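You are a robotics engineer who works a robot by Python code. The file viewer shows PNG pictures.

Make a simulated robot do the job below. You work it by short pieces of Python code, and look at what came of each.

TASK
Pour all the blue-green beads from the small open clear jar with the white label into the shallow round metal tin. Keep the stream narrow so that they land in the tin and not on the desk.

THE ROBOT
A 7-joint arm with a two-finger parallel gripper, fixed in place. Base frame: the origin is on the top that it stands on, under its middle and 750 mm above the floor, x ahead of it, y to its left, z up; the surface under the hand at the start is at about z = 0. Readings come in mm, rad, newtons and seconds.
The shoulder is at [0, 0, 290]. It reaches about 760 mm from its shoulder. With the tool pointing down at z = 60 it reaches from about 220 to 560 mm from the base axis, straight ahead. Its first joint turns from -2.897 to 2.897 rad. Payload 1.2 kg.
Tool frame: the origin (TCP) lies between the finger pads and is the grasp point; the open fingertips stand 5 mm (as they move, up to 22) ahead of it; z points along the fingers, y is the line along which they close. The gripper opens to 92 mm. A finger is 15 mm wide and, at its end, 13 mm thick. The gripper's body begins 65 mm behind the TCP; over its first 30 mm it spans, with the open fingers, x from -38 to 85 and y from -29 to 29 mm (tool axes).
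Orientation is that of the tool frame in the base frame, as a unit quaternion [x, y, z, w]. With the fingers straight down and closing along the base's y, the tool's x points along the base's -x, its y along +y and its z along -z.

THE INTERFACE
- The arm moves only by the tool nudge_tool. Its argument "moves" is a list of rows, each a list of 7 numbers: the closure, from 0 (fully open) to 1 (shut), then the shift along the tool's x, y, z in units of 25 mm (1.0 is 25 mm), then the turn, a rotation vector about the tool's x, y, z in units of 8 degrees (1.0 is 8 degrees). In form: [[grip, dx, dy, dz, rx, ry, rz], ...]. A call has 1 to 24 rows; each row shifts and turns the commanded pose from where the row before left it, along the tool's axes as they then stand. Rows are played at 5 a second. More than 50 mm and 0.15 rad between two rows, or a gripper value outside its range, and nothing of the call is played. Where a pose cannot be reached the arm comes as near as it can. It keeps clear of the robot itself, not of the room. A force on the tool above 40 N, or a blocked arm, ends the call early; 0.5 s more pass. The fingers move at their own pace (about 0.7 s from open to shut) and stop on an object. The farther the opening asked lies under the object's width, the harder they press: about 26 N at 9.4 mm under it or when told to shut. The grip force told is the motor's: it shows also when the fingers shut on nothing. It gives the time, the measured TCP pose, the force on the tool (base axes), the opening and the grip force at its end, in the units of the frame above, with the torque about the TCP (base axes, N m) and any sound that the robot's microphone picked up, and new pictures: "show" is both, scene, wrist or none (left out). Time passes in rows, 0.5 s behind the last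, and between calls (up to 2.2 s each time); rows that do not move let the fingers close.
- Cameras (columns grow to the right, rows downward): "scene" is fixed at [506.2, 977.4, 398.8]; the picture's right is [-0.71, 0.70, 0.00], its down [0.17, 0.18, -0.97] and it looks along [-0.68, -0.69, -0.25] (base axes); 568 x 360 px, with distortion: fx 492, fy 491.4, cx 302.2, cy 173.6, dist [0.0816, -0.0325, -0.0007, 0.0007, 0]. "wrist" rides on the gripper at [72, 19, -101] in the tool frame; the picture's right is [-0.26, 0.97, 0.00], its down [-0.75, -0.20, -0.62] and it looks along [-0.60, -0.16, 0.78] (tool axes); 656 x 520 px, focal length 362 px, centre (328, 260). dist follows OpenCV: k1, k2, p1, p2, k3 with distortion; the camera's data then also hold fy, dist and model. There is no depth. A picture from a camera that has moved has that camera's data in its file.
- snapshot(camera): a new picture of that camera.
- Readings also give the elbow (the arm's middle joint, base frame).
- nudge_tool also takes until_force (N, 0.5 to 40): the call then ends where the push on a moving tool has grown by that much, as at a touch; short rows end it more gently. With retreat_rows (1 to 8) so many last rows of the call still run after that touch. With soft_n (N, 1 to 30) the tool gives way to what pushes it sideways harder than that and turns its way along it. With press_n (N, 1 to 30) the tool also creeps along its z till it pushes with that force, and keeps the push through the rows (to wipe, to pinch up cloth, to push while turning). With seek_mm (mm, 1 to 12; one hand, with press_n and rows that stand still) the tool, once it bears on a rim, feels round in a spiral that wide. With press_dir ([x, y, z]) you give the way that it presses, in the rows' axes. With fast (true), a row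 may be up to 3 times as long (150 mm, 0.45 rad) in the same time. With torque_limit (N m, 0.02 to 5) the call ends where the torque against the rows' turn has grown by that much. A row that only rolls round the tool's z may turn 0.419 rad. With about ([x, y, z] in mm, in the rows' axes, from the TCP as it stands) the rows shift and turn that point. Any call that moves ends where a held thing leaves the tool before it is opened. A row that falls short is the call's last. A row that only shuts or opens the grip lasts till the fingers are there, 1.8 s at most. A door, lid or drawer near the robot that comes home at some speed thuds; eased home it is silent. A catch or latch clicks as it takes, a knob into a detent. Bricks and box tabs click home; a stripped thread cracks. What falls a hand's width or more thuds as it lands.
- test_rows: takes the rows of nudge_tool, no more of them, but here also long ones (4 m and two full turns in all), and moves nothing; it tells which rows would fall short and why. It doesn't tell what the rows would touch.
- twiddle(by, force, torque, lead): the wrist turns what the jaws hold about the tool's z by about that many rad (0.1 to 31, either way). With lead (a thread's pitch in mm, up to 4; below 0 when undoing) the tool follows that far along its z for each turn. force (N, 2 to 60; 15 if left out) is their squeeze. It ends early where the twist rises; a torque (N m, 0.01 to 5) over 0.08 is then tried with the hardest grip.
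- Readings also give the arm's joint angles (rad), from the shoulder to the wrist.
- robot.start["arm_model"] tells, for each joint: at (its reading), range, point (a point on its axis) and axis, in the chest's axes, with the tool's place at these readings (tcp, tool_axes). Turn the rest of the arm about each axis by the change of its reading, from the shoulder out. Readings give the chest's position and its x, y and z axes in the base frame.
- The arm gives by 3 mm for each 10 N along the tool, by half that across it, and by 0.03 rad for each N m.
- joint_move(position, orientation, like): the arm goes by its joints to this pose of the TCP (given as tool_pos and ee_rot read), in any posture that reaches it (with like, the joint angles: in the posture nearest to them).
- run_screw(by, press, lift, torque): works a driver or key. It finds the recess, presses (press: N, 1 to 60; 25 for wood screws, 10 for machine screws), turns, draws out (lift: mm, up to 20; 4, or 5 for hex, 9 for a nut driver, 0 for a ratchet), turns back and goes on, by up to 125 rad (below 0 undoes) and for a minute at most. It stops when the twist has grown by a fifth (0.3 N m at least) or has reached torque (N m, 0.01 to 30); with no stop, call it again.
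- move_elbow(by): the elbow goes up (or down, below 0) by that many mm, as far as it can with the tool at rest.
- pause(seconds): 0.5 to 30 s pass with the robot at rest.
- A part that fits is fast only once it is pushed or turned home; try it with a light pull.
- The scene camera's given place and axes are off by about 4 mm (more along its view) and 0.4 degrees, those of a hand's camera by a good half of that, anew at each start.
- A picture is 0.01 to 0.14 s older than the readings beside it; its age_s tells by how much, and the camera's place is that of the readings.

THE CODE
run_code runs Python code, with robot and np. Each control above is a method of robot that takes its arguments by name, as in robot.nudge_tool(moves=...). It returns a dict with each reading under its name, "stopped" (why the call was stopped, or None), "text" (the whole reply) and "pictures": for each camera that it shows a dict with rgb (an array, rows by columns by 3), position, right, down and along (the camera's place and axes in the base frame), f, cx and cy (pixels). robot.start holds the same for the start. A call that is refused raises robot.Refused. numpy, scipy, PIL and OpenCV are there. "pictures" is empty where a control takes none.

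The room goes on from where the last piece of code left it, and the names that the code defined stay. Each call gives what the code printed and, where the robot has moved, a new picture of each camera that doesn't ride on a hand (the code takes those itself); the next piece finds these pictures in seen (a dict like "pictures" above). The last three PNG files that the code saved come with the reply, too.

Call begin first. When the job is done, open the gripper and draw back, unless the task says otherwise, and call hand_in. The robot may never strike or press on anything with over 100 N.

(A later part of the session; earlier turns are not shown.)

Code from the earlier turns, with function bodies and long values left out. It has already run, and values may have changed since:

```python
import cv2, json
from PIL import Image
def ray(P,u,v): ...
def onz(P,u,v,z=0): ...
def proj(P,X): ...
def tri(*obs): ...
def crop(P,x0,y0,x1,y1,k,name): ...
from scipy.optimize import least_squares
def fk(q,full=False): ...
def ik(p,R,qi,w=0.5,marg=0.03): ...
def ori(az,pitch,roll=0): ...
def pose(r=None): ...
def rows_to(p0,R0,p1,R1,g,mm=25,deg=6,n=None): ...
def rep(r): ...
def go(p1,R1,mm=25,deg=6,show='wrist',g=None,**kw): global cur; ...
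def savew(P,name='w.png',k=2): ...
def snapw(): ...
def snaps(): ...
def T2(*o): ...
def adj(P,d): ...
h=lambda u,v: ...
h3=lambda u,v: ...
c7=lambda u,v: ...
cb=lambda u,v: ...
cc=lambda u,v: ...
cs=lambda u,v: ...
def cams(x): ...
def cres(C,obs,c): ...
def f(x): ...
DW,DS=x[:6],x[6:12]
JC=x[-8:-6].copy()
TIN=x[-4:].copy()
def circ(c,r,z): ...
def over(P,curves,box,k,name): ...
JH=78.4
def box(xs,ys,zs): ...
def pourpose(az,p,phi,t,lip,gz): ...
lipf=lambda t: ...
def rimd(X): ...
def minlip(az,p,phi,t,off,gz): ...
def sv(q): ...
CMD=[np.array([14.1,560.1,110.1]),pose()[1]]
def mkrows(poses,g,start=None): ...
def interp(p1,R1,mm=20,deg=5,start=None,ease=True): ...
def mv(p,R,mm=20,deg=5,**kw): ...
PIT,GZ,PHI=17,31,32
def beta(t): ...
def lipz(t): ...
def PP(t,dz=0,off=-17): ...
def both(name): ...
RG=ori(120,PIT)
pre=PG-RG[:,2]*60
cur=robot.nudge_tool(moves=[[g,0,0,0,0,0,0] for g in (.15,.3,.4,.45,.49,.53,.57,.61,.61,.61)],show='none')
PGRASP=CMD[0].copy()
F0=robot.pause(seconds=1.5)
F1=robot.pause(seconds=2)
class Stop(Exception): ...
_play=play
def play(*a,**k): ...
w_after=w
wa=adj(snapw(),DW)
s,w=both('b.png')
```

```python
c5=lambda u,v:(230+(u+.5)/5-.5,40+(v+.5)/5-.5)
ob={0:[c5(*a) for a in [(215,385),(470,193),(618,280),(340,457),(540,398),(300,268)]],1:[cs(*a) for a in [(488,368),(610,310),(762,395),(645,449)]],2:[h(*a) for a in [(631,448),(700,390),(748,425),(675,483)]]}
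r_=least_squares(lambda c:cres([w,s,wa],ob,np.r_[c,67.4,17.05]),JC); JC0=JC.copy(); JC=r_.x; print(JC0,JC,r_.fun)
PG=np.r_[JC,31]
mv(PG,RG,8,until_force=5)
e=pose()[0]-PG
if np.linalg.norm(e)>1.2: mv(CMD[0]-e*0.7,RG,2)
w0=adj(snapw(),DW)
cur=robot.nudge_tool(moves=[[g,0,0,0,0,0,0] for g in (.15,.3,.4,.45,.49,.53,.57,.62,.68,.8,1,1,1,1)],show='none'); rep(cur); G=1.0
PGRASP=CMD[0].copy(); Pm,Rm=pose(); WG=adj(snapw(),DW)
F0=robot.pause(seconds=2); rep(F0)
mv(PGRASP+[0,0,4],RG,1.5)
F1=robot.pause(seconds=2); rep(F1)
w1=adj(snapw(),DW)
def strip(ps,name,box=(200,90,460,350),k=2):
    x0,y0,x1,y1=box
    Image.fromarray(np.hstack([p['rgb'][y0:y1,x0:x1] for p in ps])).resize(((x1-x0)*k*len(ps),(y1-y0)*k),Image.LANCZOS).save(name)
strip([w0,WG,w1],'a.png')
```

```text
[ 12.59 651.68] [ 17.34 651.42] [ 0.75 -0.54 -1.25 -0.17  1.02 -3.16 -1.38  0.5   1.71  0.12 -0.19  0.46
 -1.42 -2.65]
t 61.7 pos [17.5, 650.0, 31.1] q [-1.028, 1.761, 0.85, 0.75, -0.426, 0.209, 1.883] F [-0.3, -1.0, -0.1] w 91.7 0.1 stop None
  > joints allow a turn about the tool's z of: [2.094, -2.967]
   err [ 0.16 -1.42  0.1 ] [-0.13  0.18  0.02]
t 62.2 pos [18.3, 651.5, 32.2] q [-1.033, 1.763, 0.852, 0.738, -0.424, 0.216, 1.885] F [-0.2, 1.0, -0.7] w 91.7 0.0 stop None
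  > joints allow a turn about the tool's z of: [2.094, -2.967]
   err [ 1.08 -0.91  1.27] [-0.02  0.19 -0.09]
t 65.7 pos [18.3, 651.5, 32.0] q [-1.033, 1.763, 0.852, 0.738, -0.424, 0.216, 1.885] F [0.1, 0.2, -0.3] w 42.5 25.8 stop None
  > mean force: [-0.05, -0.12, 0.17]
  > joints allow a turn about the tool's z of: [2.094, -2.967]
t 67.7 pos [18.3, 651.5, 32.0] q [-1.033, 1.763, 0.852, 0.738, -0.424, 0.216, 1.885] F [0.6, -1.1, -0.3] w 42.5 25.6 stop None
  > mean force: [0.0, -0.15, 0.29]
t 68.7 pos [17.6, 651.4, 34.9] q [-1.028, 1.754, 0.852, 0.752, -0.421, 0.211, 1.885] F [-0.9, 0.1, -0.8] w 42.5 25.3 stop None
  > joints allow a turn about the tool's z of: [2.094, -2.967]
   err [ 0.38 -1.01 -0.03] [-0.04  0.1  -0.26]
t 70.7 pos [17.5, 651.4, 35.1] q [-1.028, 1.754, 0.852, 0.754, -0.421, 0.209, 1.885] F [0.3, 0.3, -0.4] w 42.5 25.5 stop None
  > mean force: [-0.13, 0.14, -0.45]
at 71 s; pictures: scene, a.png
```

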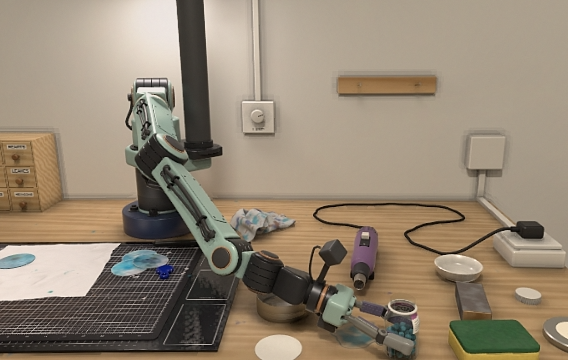

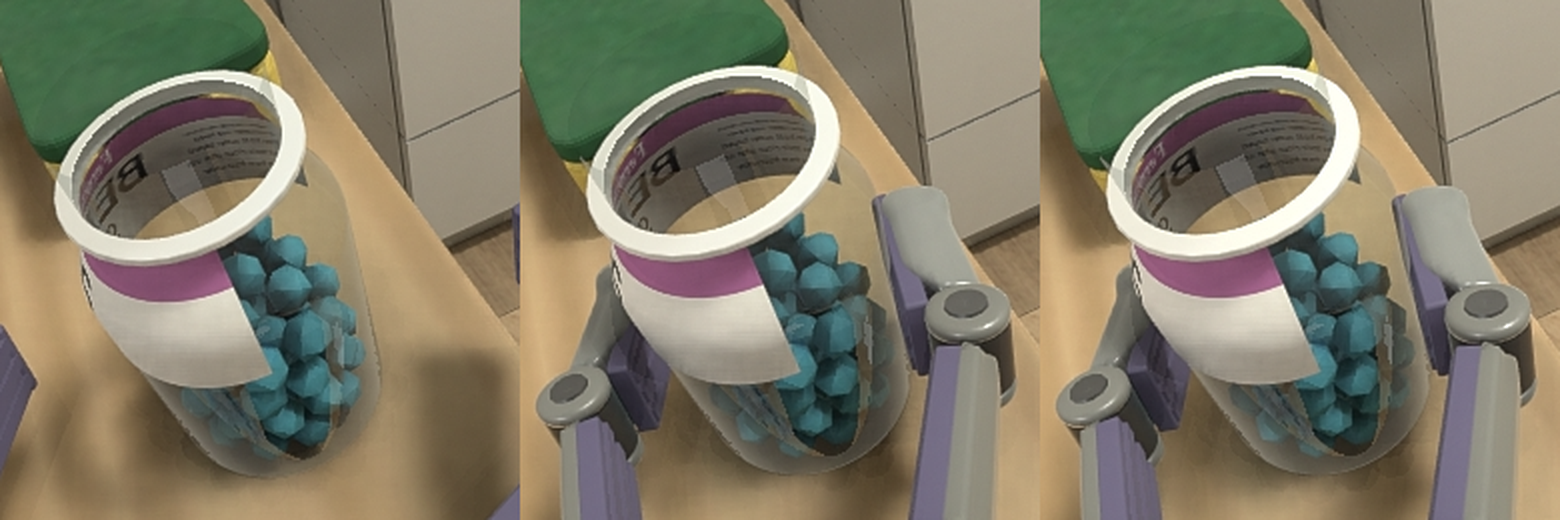

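```python
def slip(w,ref=None):
    ref=ref or WG
    a=cv2.cvtColor(ref['rgb'],cv2.COLOR_RGB2HSV); b=cv2.cvtColor(w['rgb'],cv2.COLOR_RGB2HSV)
    out=[]
    for im in (a,b):
        m=((im[...,0]>140)&(im[...,0]<170)&(im[...,1]>70))[205:250,235:330]; ys,xs=np.nonzero(m); out.append(np.array([xs.mean(),ys.mean()]) if len(xs) else np.array([np.nan]*2))
    return out[1]-out[0]
ws=[]
for dz in (9,16,26):
    mv(PGRASP+[0,0,dz],RG,2); robot.pause(seconds=2); w=adj(snapw(),DW); ws.append(w); sl=slip(w); print('slip px',sl)
    if not np.linalg.norm(sl)<2: break
strip(ws,'a.png')
```

```text
t 71.8 pos [17.0, 650.4, 40.4] q [-1.023, 1.738, 0.852, 0.771, -0.414, 0.206, 1.888] F [-0.4, -0.3, 0.4] w 42.5 26.0 stop None
  > joints allow a turn about the tool's z of: [2.094, -2.793]
   err [-0.22 -2.01  0.47] [-0.02  0.19 -0.09]
slip px [-0.04  0.02]
t 75.1 pos [16.9, 652.5, 47.9] q [-1.012, 1.716, 0.852, 0.808, -0.405, 0.19, 1.888] F [-0.5, 0.3, -0.4] w 42.5 25.6 stop None
  > joints allow a turn about the tool's z of: [2.094, -2.793]
   err [-0.32  0.09  0.97] [-0.04  0.1  -0.26]
slip px [ 0.02 -0.  ]
t 79.1 pos [18.7, 651.8, 55.5] q [-0.998, 1.682, 0.853, 0.848, -0.394, 0.18, 1.894] F [0.4, 0.8, -1.0] w 42.5 25.7 stop None
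  > joints allow a turn about the tool's z of: [2.094, -2.793]
   err [ 1.48 -0.61 -1.43] [-0.04  0.1  -0.26]
slip px [-0.02 -0.  ]
at 81 s; pictures: scene, a.png
```

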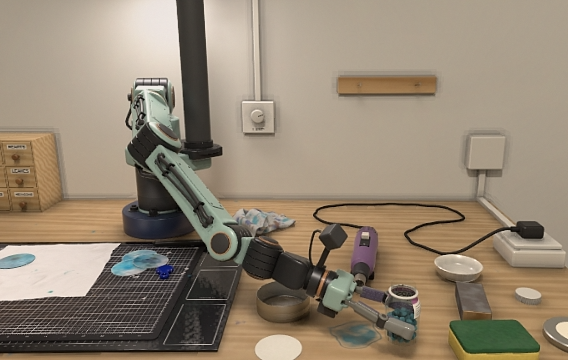

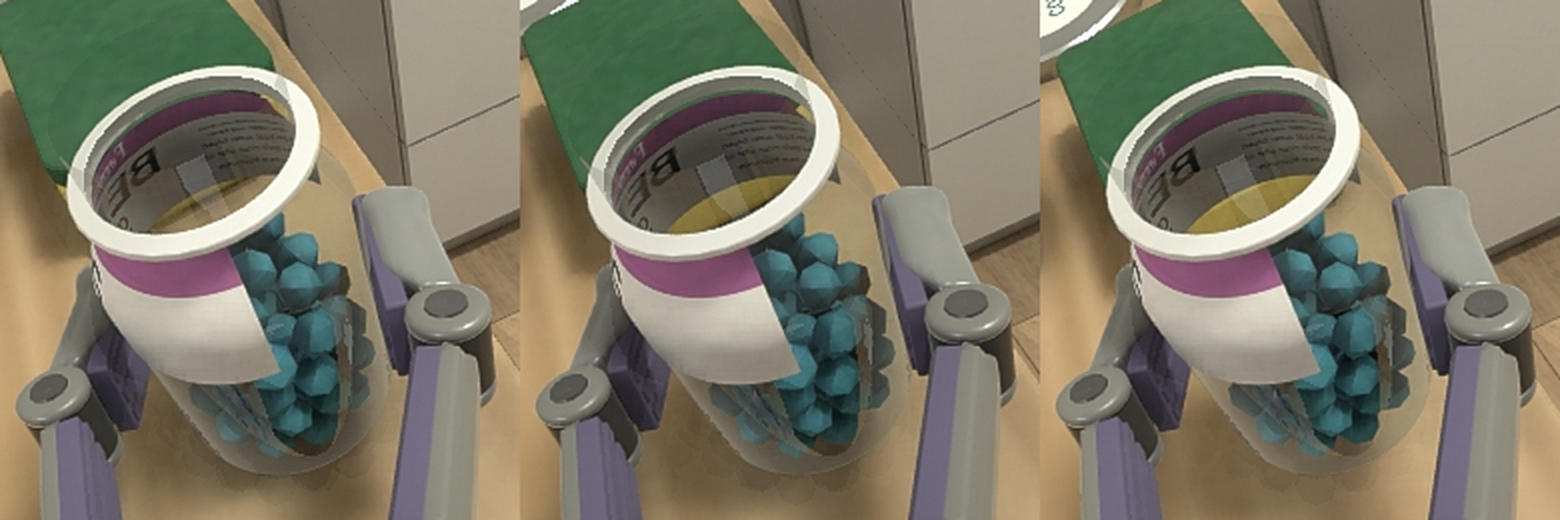

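```python
GZ=31.5
def chk():
    global w
    w=adj(snapw(),DW); sl=slip(w); print('slip px',sl)
    if not np.linalg.norm(sl)<3: raise Stop('slip')
mv([35,600,70],RG,6); chk()
mv([60,540,88],ori(122,PIT),8); chk()
mv(*PP(0)[:2],8,3); chk()
s,w=both('a.png')
```

```text
t 84.3 pos [34.9, 597.9, 71.9] q [-0.812, 1.524, 0.761, 1.267, -0.471, 0.007, 1.847] F [0.2, 0.1, -0.4] w 42.5 25.6 stop None
  > joints allow a turn about the tool's z of: [1.92, -3.665]
   err [-0.1 -2.1  1.9] [-0.1   0.05 -0.07]
slip px [ 0.12 -0.07]
t 87.1 pos [59.7, 538.1, 87.9] q [-0.628, 1.403, 0.721, 1.562, -0.545, -0.012, 1.758] F [-0.3, -0.8, 0.1] w 42.5 25.9 stop None
  > joints allow a turn about the tool's z of: [1.92, -5.236]
   err [-0.3 -1.9 -0.1] [ 0.02  0.15 -0.02]
slip px [ 0.05 -0.09]
t 90.7 pos [84.8, 462.6, 103.2] q [-0.428, 1.295, 0.658, 1.792, -0.649, 0.108, 1.641] F [0.2, 0.3, -0.8] w 42.5 25.5 stop None
  > joints allow a turn about the tool's z of: [1.92, -4.887]
   err [ 0.77 -1.89  0.1 ] [-0.13 -0.12 -0.02]
slip px [ 0.12 -0.03]
at 91 s; pictures: scene, a.png
```

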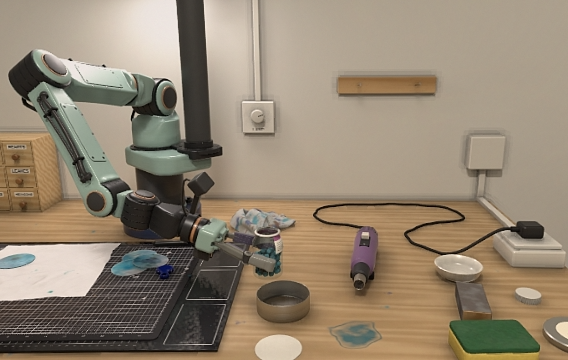

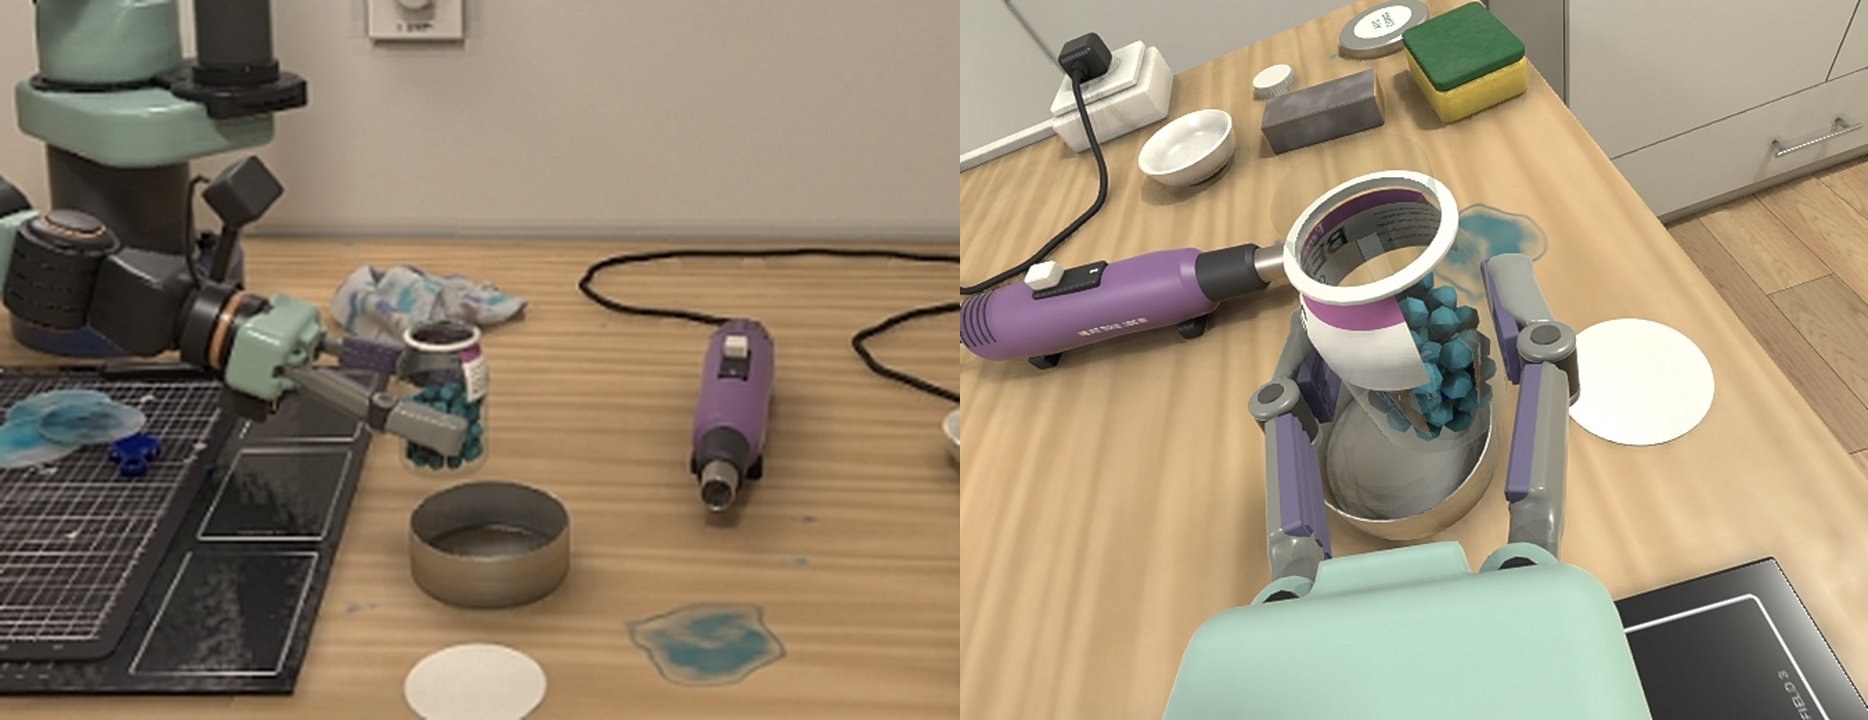

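```python
over(w_after,[circ(TIN,TIN[3],29),circ(TIN,TIN[3]-1,1)],(0,20,280,290),3,'c.png')
def jarcurves():
    p,R=pose(); M=R@ori(0,PIT).T
    return [(circ([0,0],r,z)-[0,0,GZ])@M.T+p for r,z in ((22,2),(17.05,67.4),(15.5,JH))]
play([PP(t)[:2] for t in np.linspace(0,60,25)[1:]]); chk()
s,w=both('a.png')
over(w,jarcurves()+[circ(TIN,TIN[3],29)],(0,20,460,360),3,'b.png')
```

```text
t 95.8 pos [97.1, 508.8, 70.3] q [-0.777, 1.225, 0.391, 1.372, -0.634, 0.394, 0.82] F [0.0, 0.2, -0.6] w 42.5 25.2 stop None
  > joints allow a turn about the tool's z of: [3.316, -4.363]
   err [ 0.54 -0.52  0.76] [-0.05  0.1   0.02]
slip px [ 0.06 -0.01]
at 96 s; pictures: scene, c.png, a.png, b.png
```

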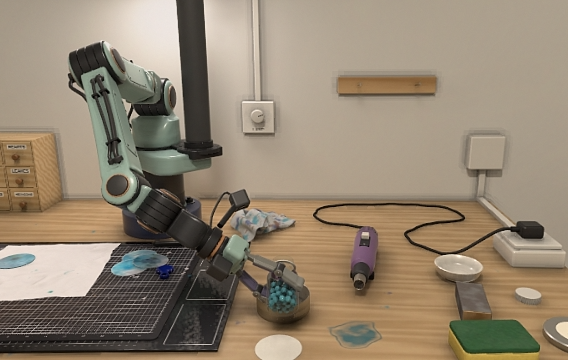

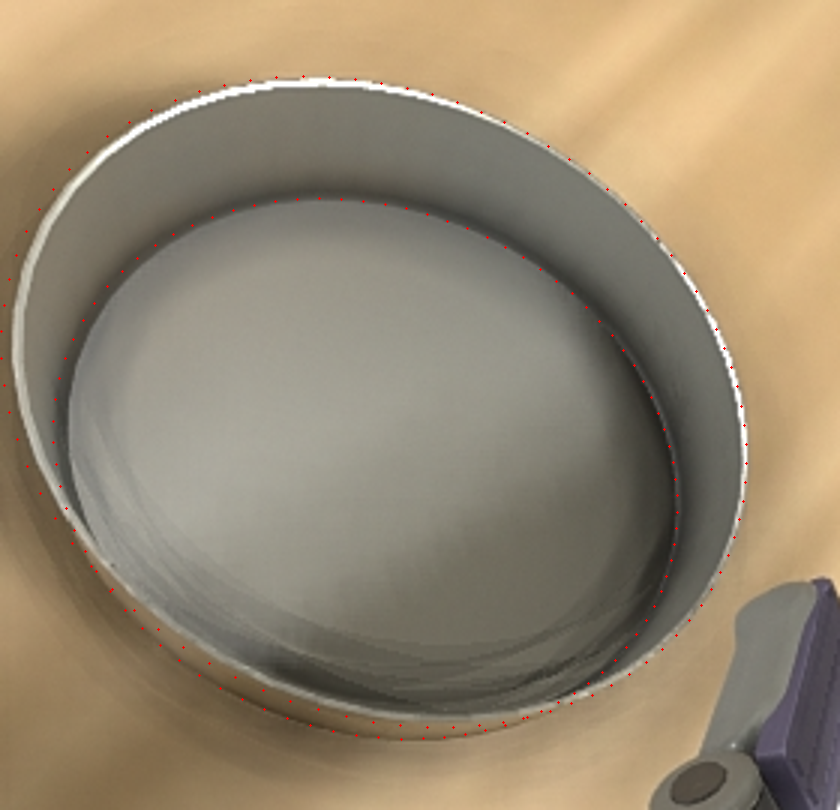

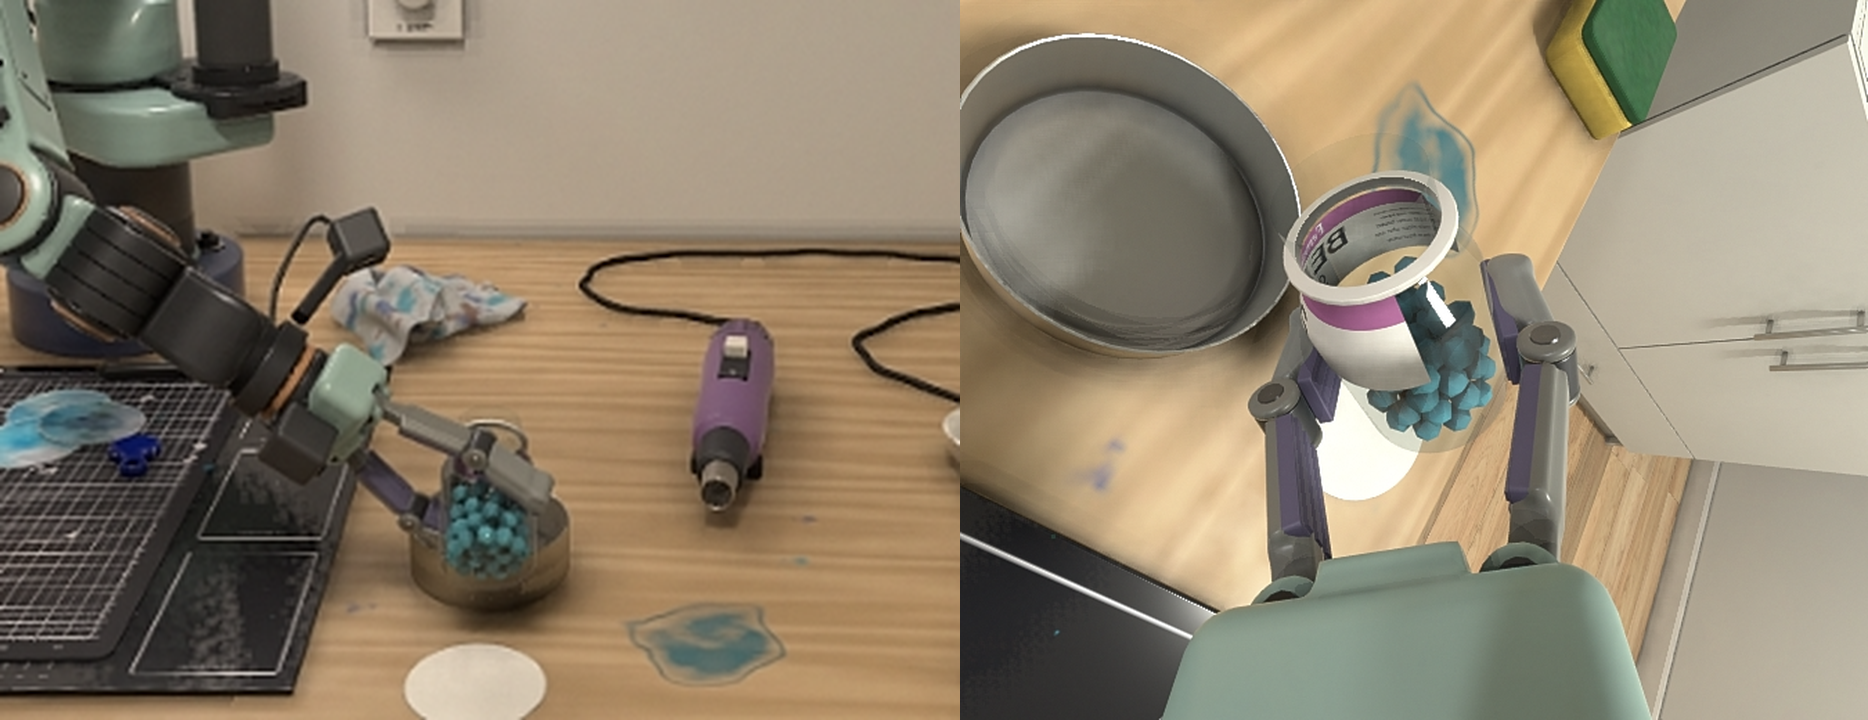

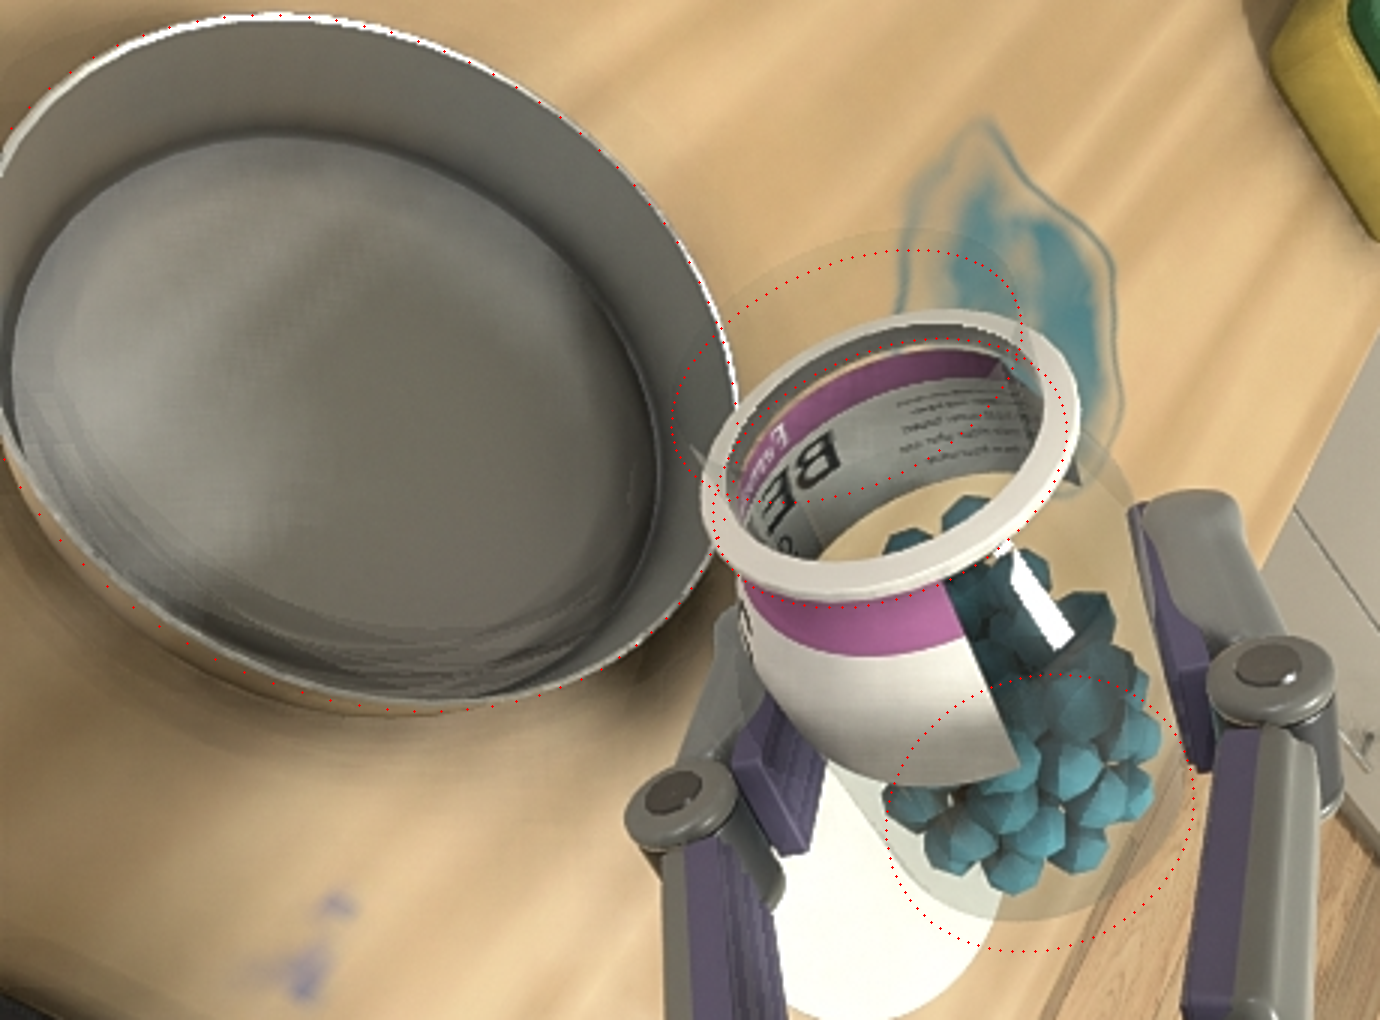

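```python
T=60
def tilt(t1,rate=1.0,dz=0,**k):
    global T
    n=max(1,int(round(abs(t1-T)/rate))); play([PP(t,dz)[:2] for t in np.linspace(T,t1,n+1)[1:]],**k); T=t1
def look(name):
    global s,w
    s=adj(snaps(),DS); w=adj(snapw(),DW)
    a=Image.fromarray(s['rgb'][230:360,210:360]).resize((900,780),Image.LANCZOS); b=Image.fromarray(w['rgb'][:390,:480]).resize((960,780),Image.LANCZOS)
    im=Image.new('RGB',(1860,780)); im.paste(a,(0,0)); im.paste(b,(900,0)); im.save(name); print('slip',slip(w))
tilt(72); look('a.png')
tilt(80,0.7); look('b.png')
```

```text
t 98.8 pos [97.1, 508.3, 59.3] q [-0.819, 1.194, 0.304, 1.485, -0.656, 0.169, 0.628] F [0.6, 0.2, -1.0] w 42.5 24.9 stop None
  > joints allow a turn about the tool's z of: [3.491, -4.014]
   err [-0.23 -1.85  0.13] [-0.25 -0.    0.05]
slip [1.12 0.25]
t 101.4 pos [96.8, 508.7, 57.1] q [-0.833, 1.185, 0.283, 1.557, -0.66, 0.026, 0.485] F [0.3, -0.2, -0.4] w 42.5 25.3 stop None
  > joints allow a turn about the tool's z of: [3.491, -3.84]
   err [-0.22 -1.12  1.47] [-0.2   0.06  0.04]
slip [2.14 0.31]
at 101 s; pictures: scene, a.png, b.png
```

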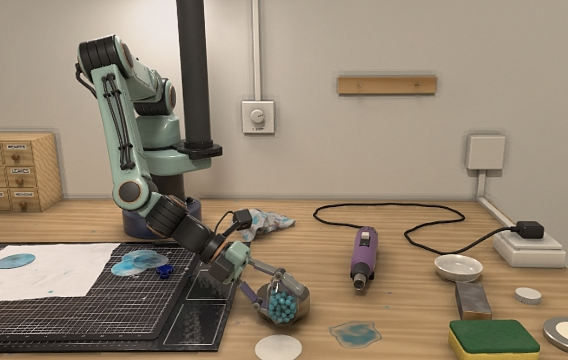

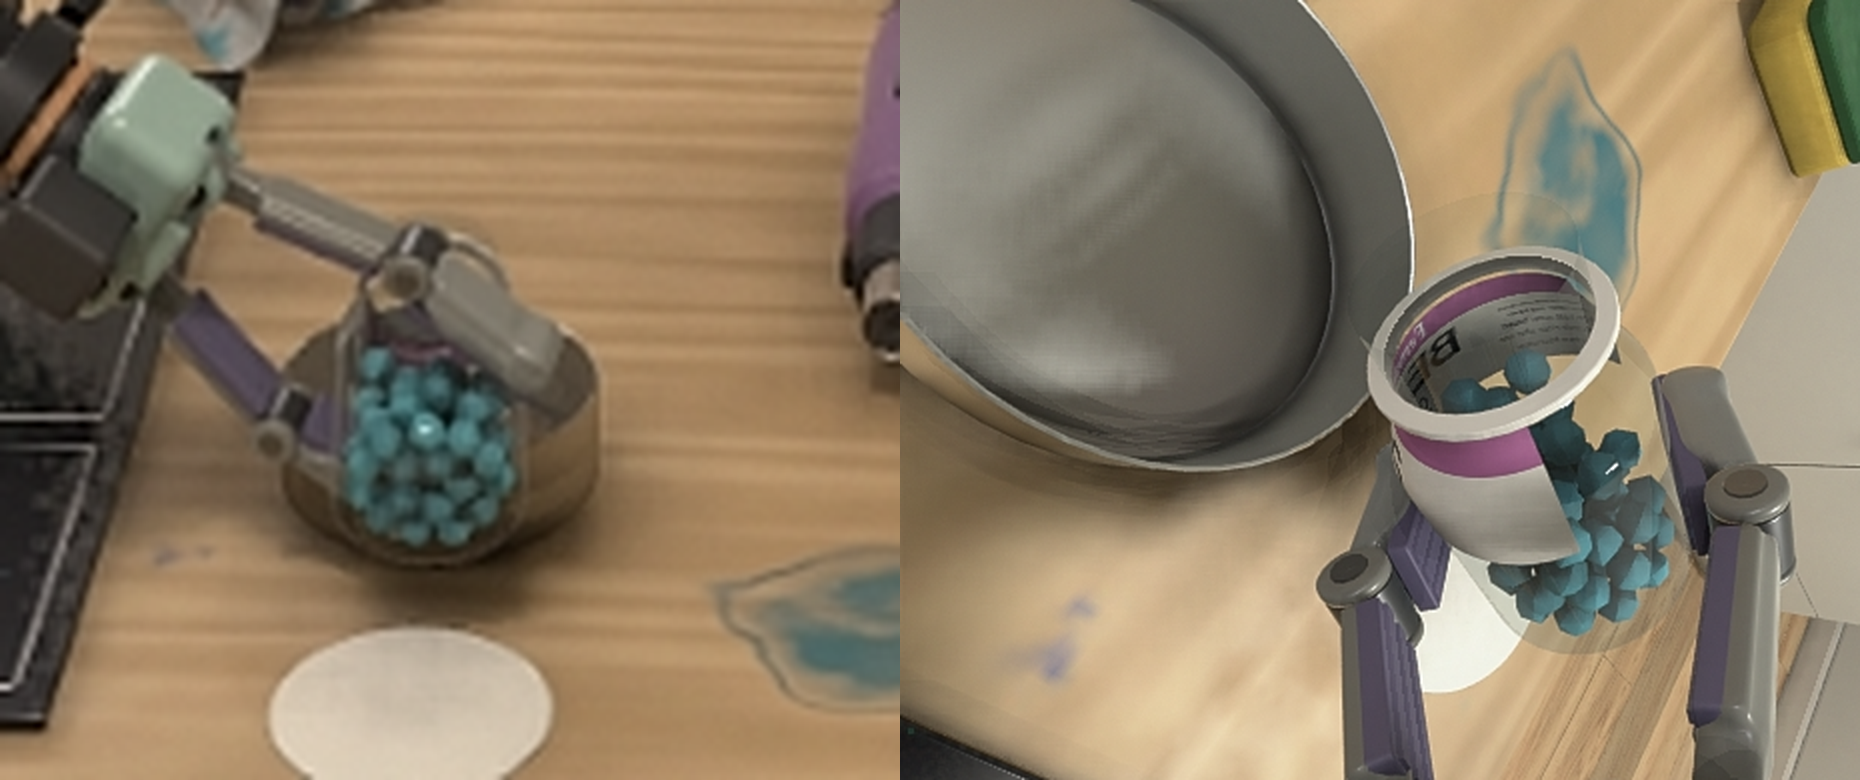

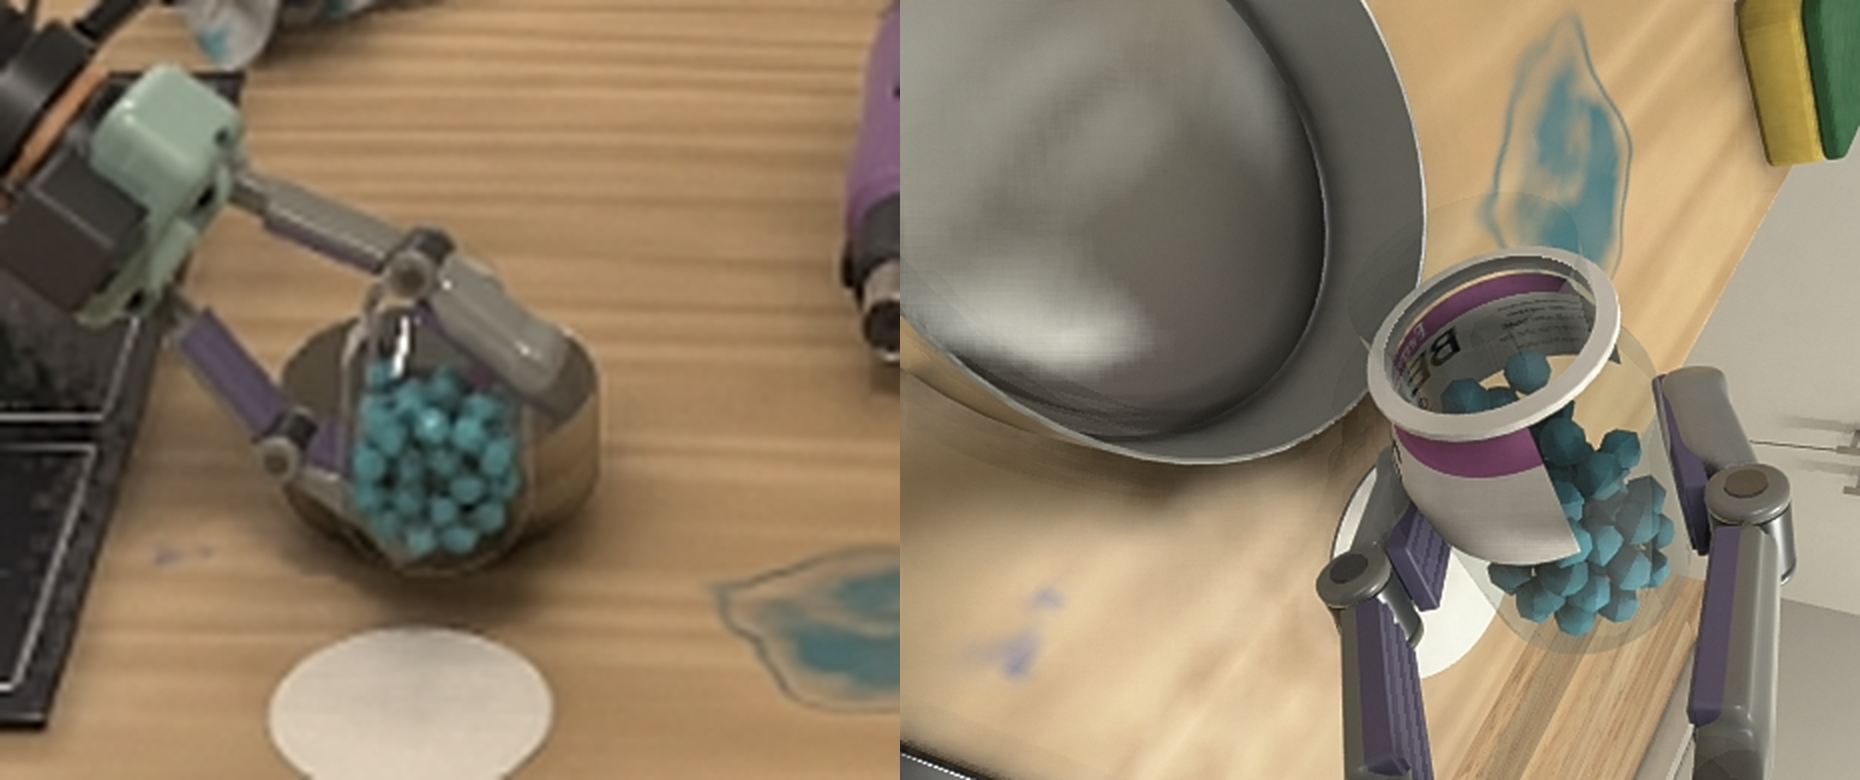

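```python
tilt(88,0.5); look('a.png')
tilt(94,0.4); look('b.png')
tilt(99,0.3); look('c.png')
```

```text
t 104.9 pos [94.3, 506.9, 57.0] q [-0.843, 1.171, 0.267, 1.637, -0.67, -0.12, 0.333] F [-0.2, 0.8, -0.9] w 42.5 25.5 stop None
  > joints allow a turn about the tool's z of: [3.491, -3.665]
   err [-1.77 -1.9  -0.55] [-0.16 -0.35  0.04]
slip [3.23 0.61]
t 108.7 pos [94.5, 506.7, 57.5] q [-0.845, 1.171, 0.26, 1.681, -0.695, -0.218, 0.223] F [0.5, 0.8, 0.3] w 42.5 25.6 stop None
  > joints allow a turn about the tool's z of: [3.665, -3.491]
   err [-0.44 -0.89 -1.74] [-0.15 -0.   -0.06]
slip [2.7  0.53]
t 112.4 pos [93.4, 503.7, 61.7] q [-0.848, 1.169, 0.257, 1.728, -0.717, -0.304, 0.119] F [0.1, 0.4, -0.3] w 42.5 24.8 stop None
  > joints allow a turn about the tool's z of: [3.665, -3.316]
   err [-0.34 -2.6   1.05] [-0.06 -0.27 -0.16]
slip [1.85 0.39]
at 113 s; pictures: scene, a.png, b.png, c.png
```

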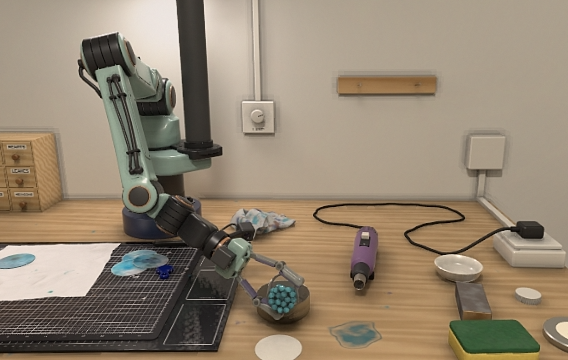

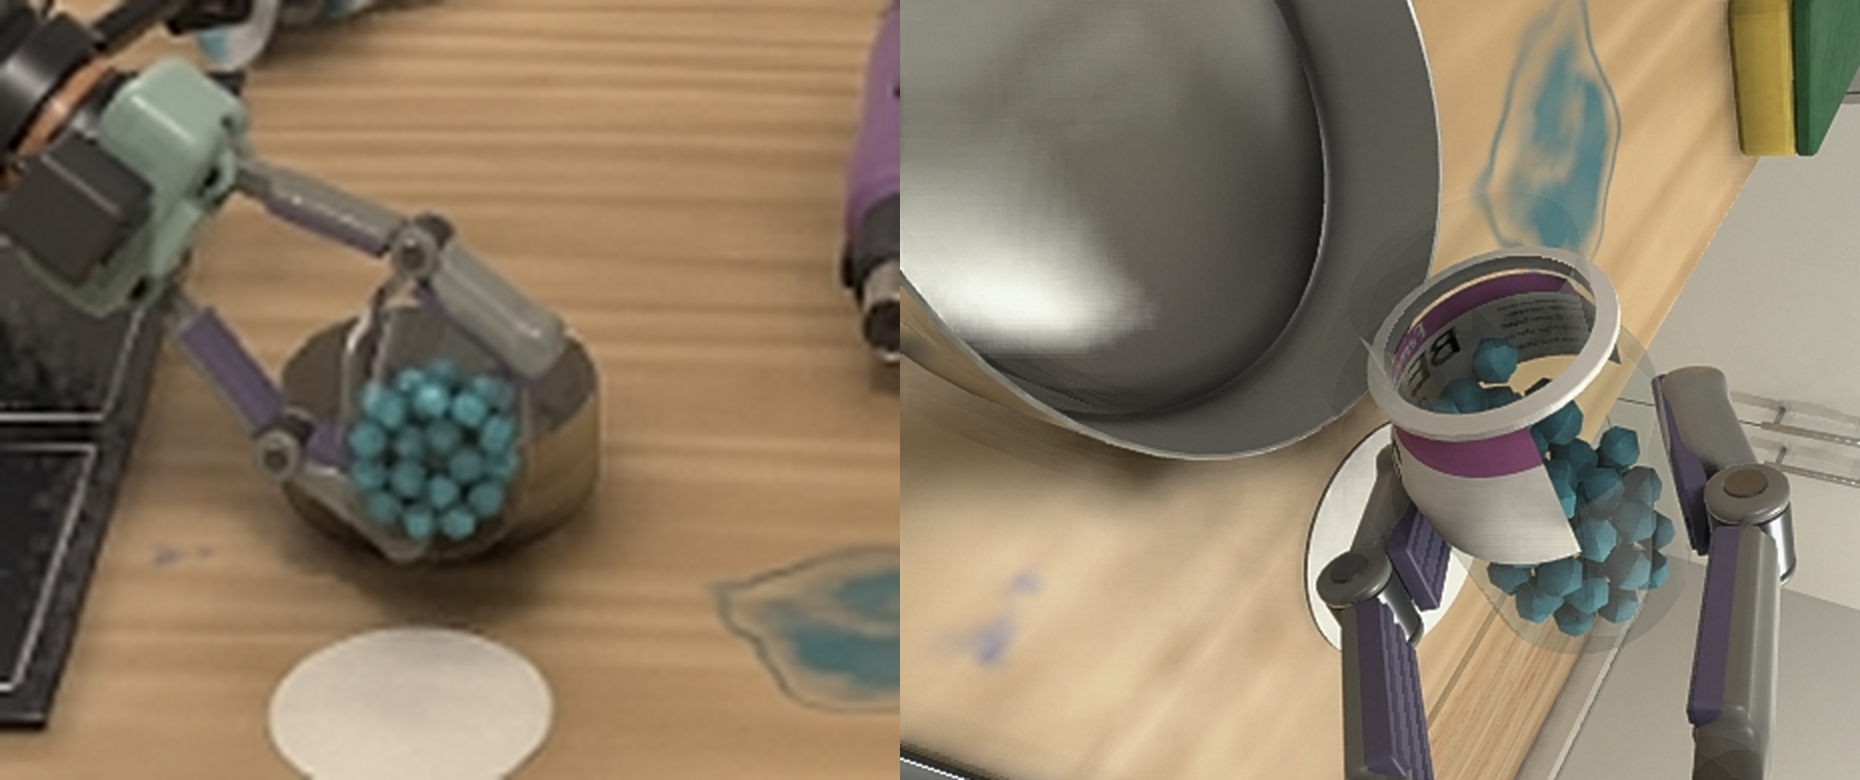

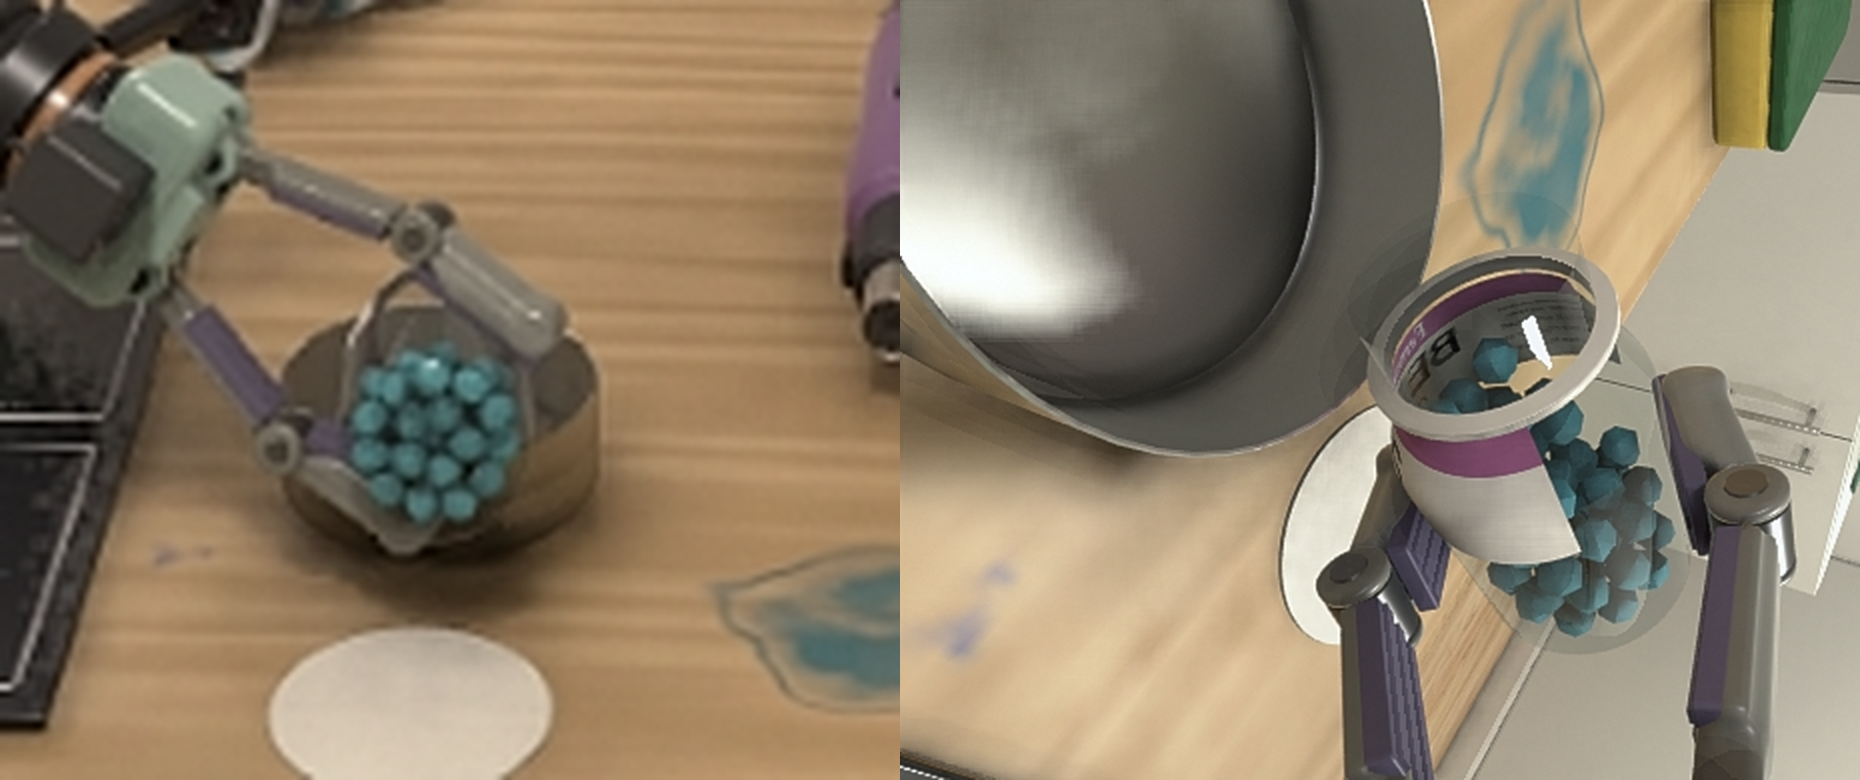

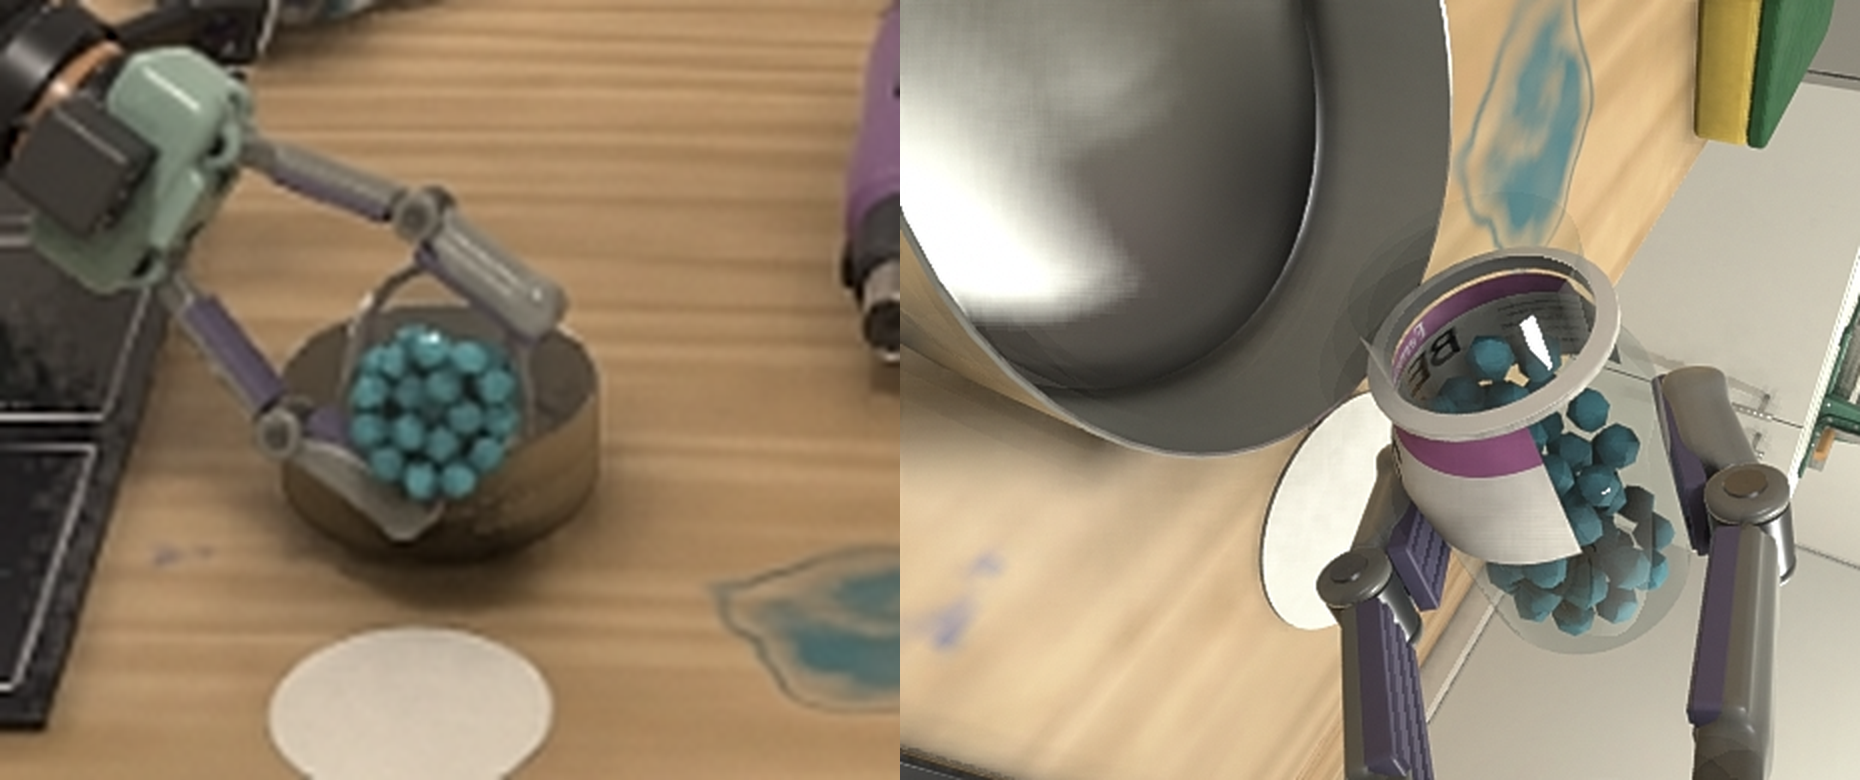

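```python
tilt(104,0.3); look('a.png')
tilt(108,0.25); look('b.png')
tilt(112,0.25); look('c.png')
```

```text
t 116.1 pos [92.2, 502.8, 62.4] q [-0.85, 1.178, 0.251, 1.759, -0.749, -0.379, 0.014] F [-0.2, 0.6, -1.1] w 42.5 25.7 stop None
  > joints allow a turn about the tool's z of: [3.84, -3.316]
   err [-0.11 -1.96  0.5 ] [-0.33 -0.15 -0.18]
slip [2.26 0.51]
t 119.5 pos [90.6, 501.2, 64.4] q [-0.848, 1.192, 0.25, 1.785, -0.789, -0.44, -0.082] F [0.4, -0.5, -0.5] w 42.5 25.4 stop None
  > joints allow a turn about the tool's z of: [3.84, -3.142]
   err [-0.4  -2.17  1.64] [-0.07  0.07 -0.17]
slip [2.52 0.55]
t 122.8 pos [87.7, 497.6, 66.3] q [-0.85, 1.201, 0.246, 1.81, -0.822, -0.497, -0.18] F [0.4, 1.0, -0.6] w 42.5 25.5 stop None
  > joints allow a turn about the tool's z of: [3.84, -2.967]
   err [-1.87 -4.23  2.22] [-0.21 -0.08 -0.11]
slip [2.79 0.57]
at 123 s; pictures: scene, a.png, b.png, c.png
```

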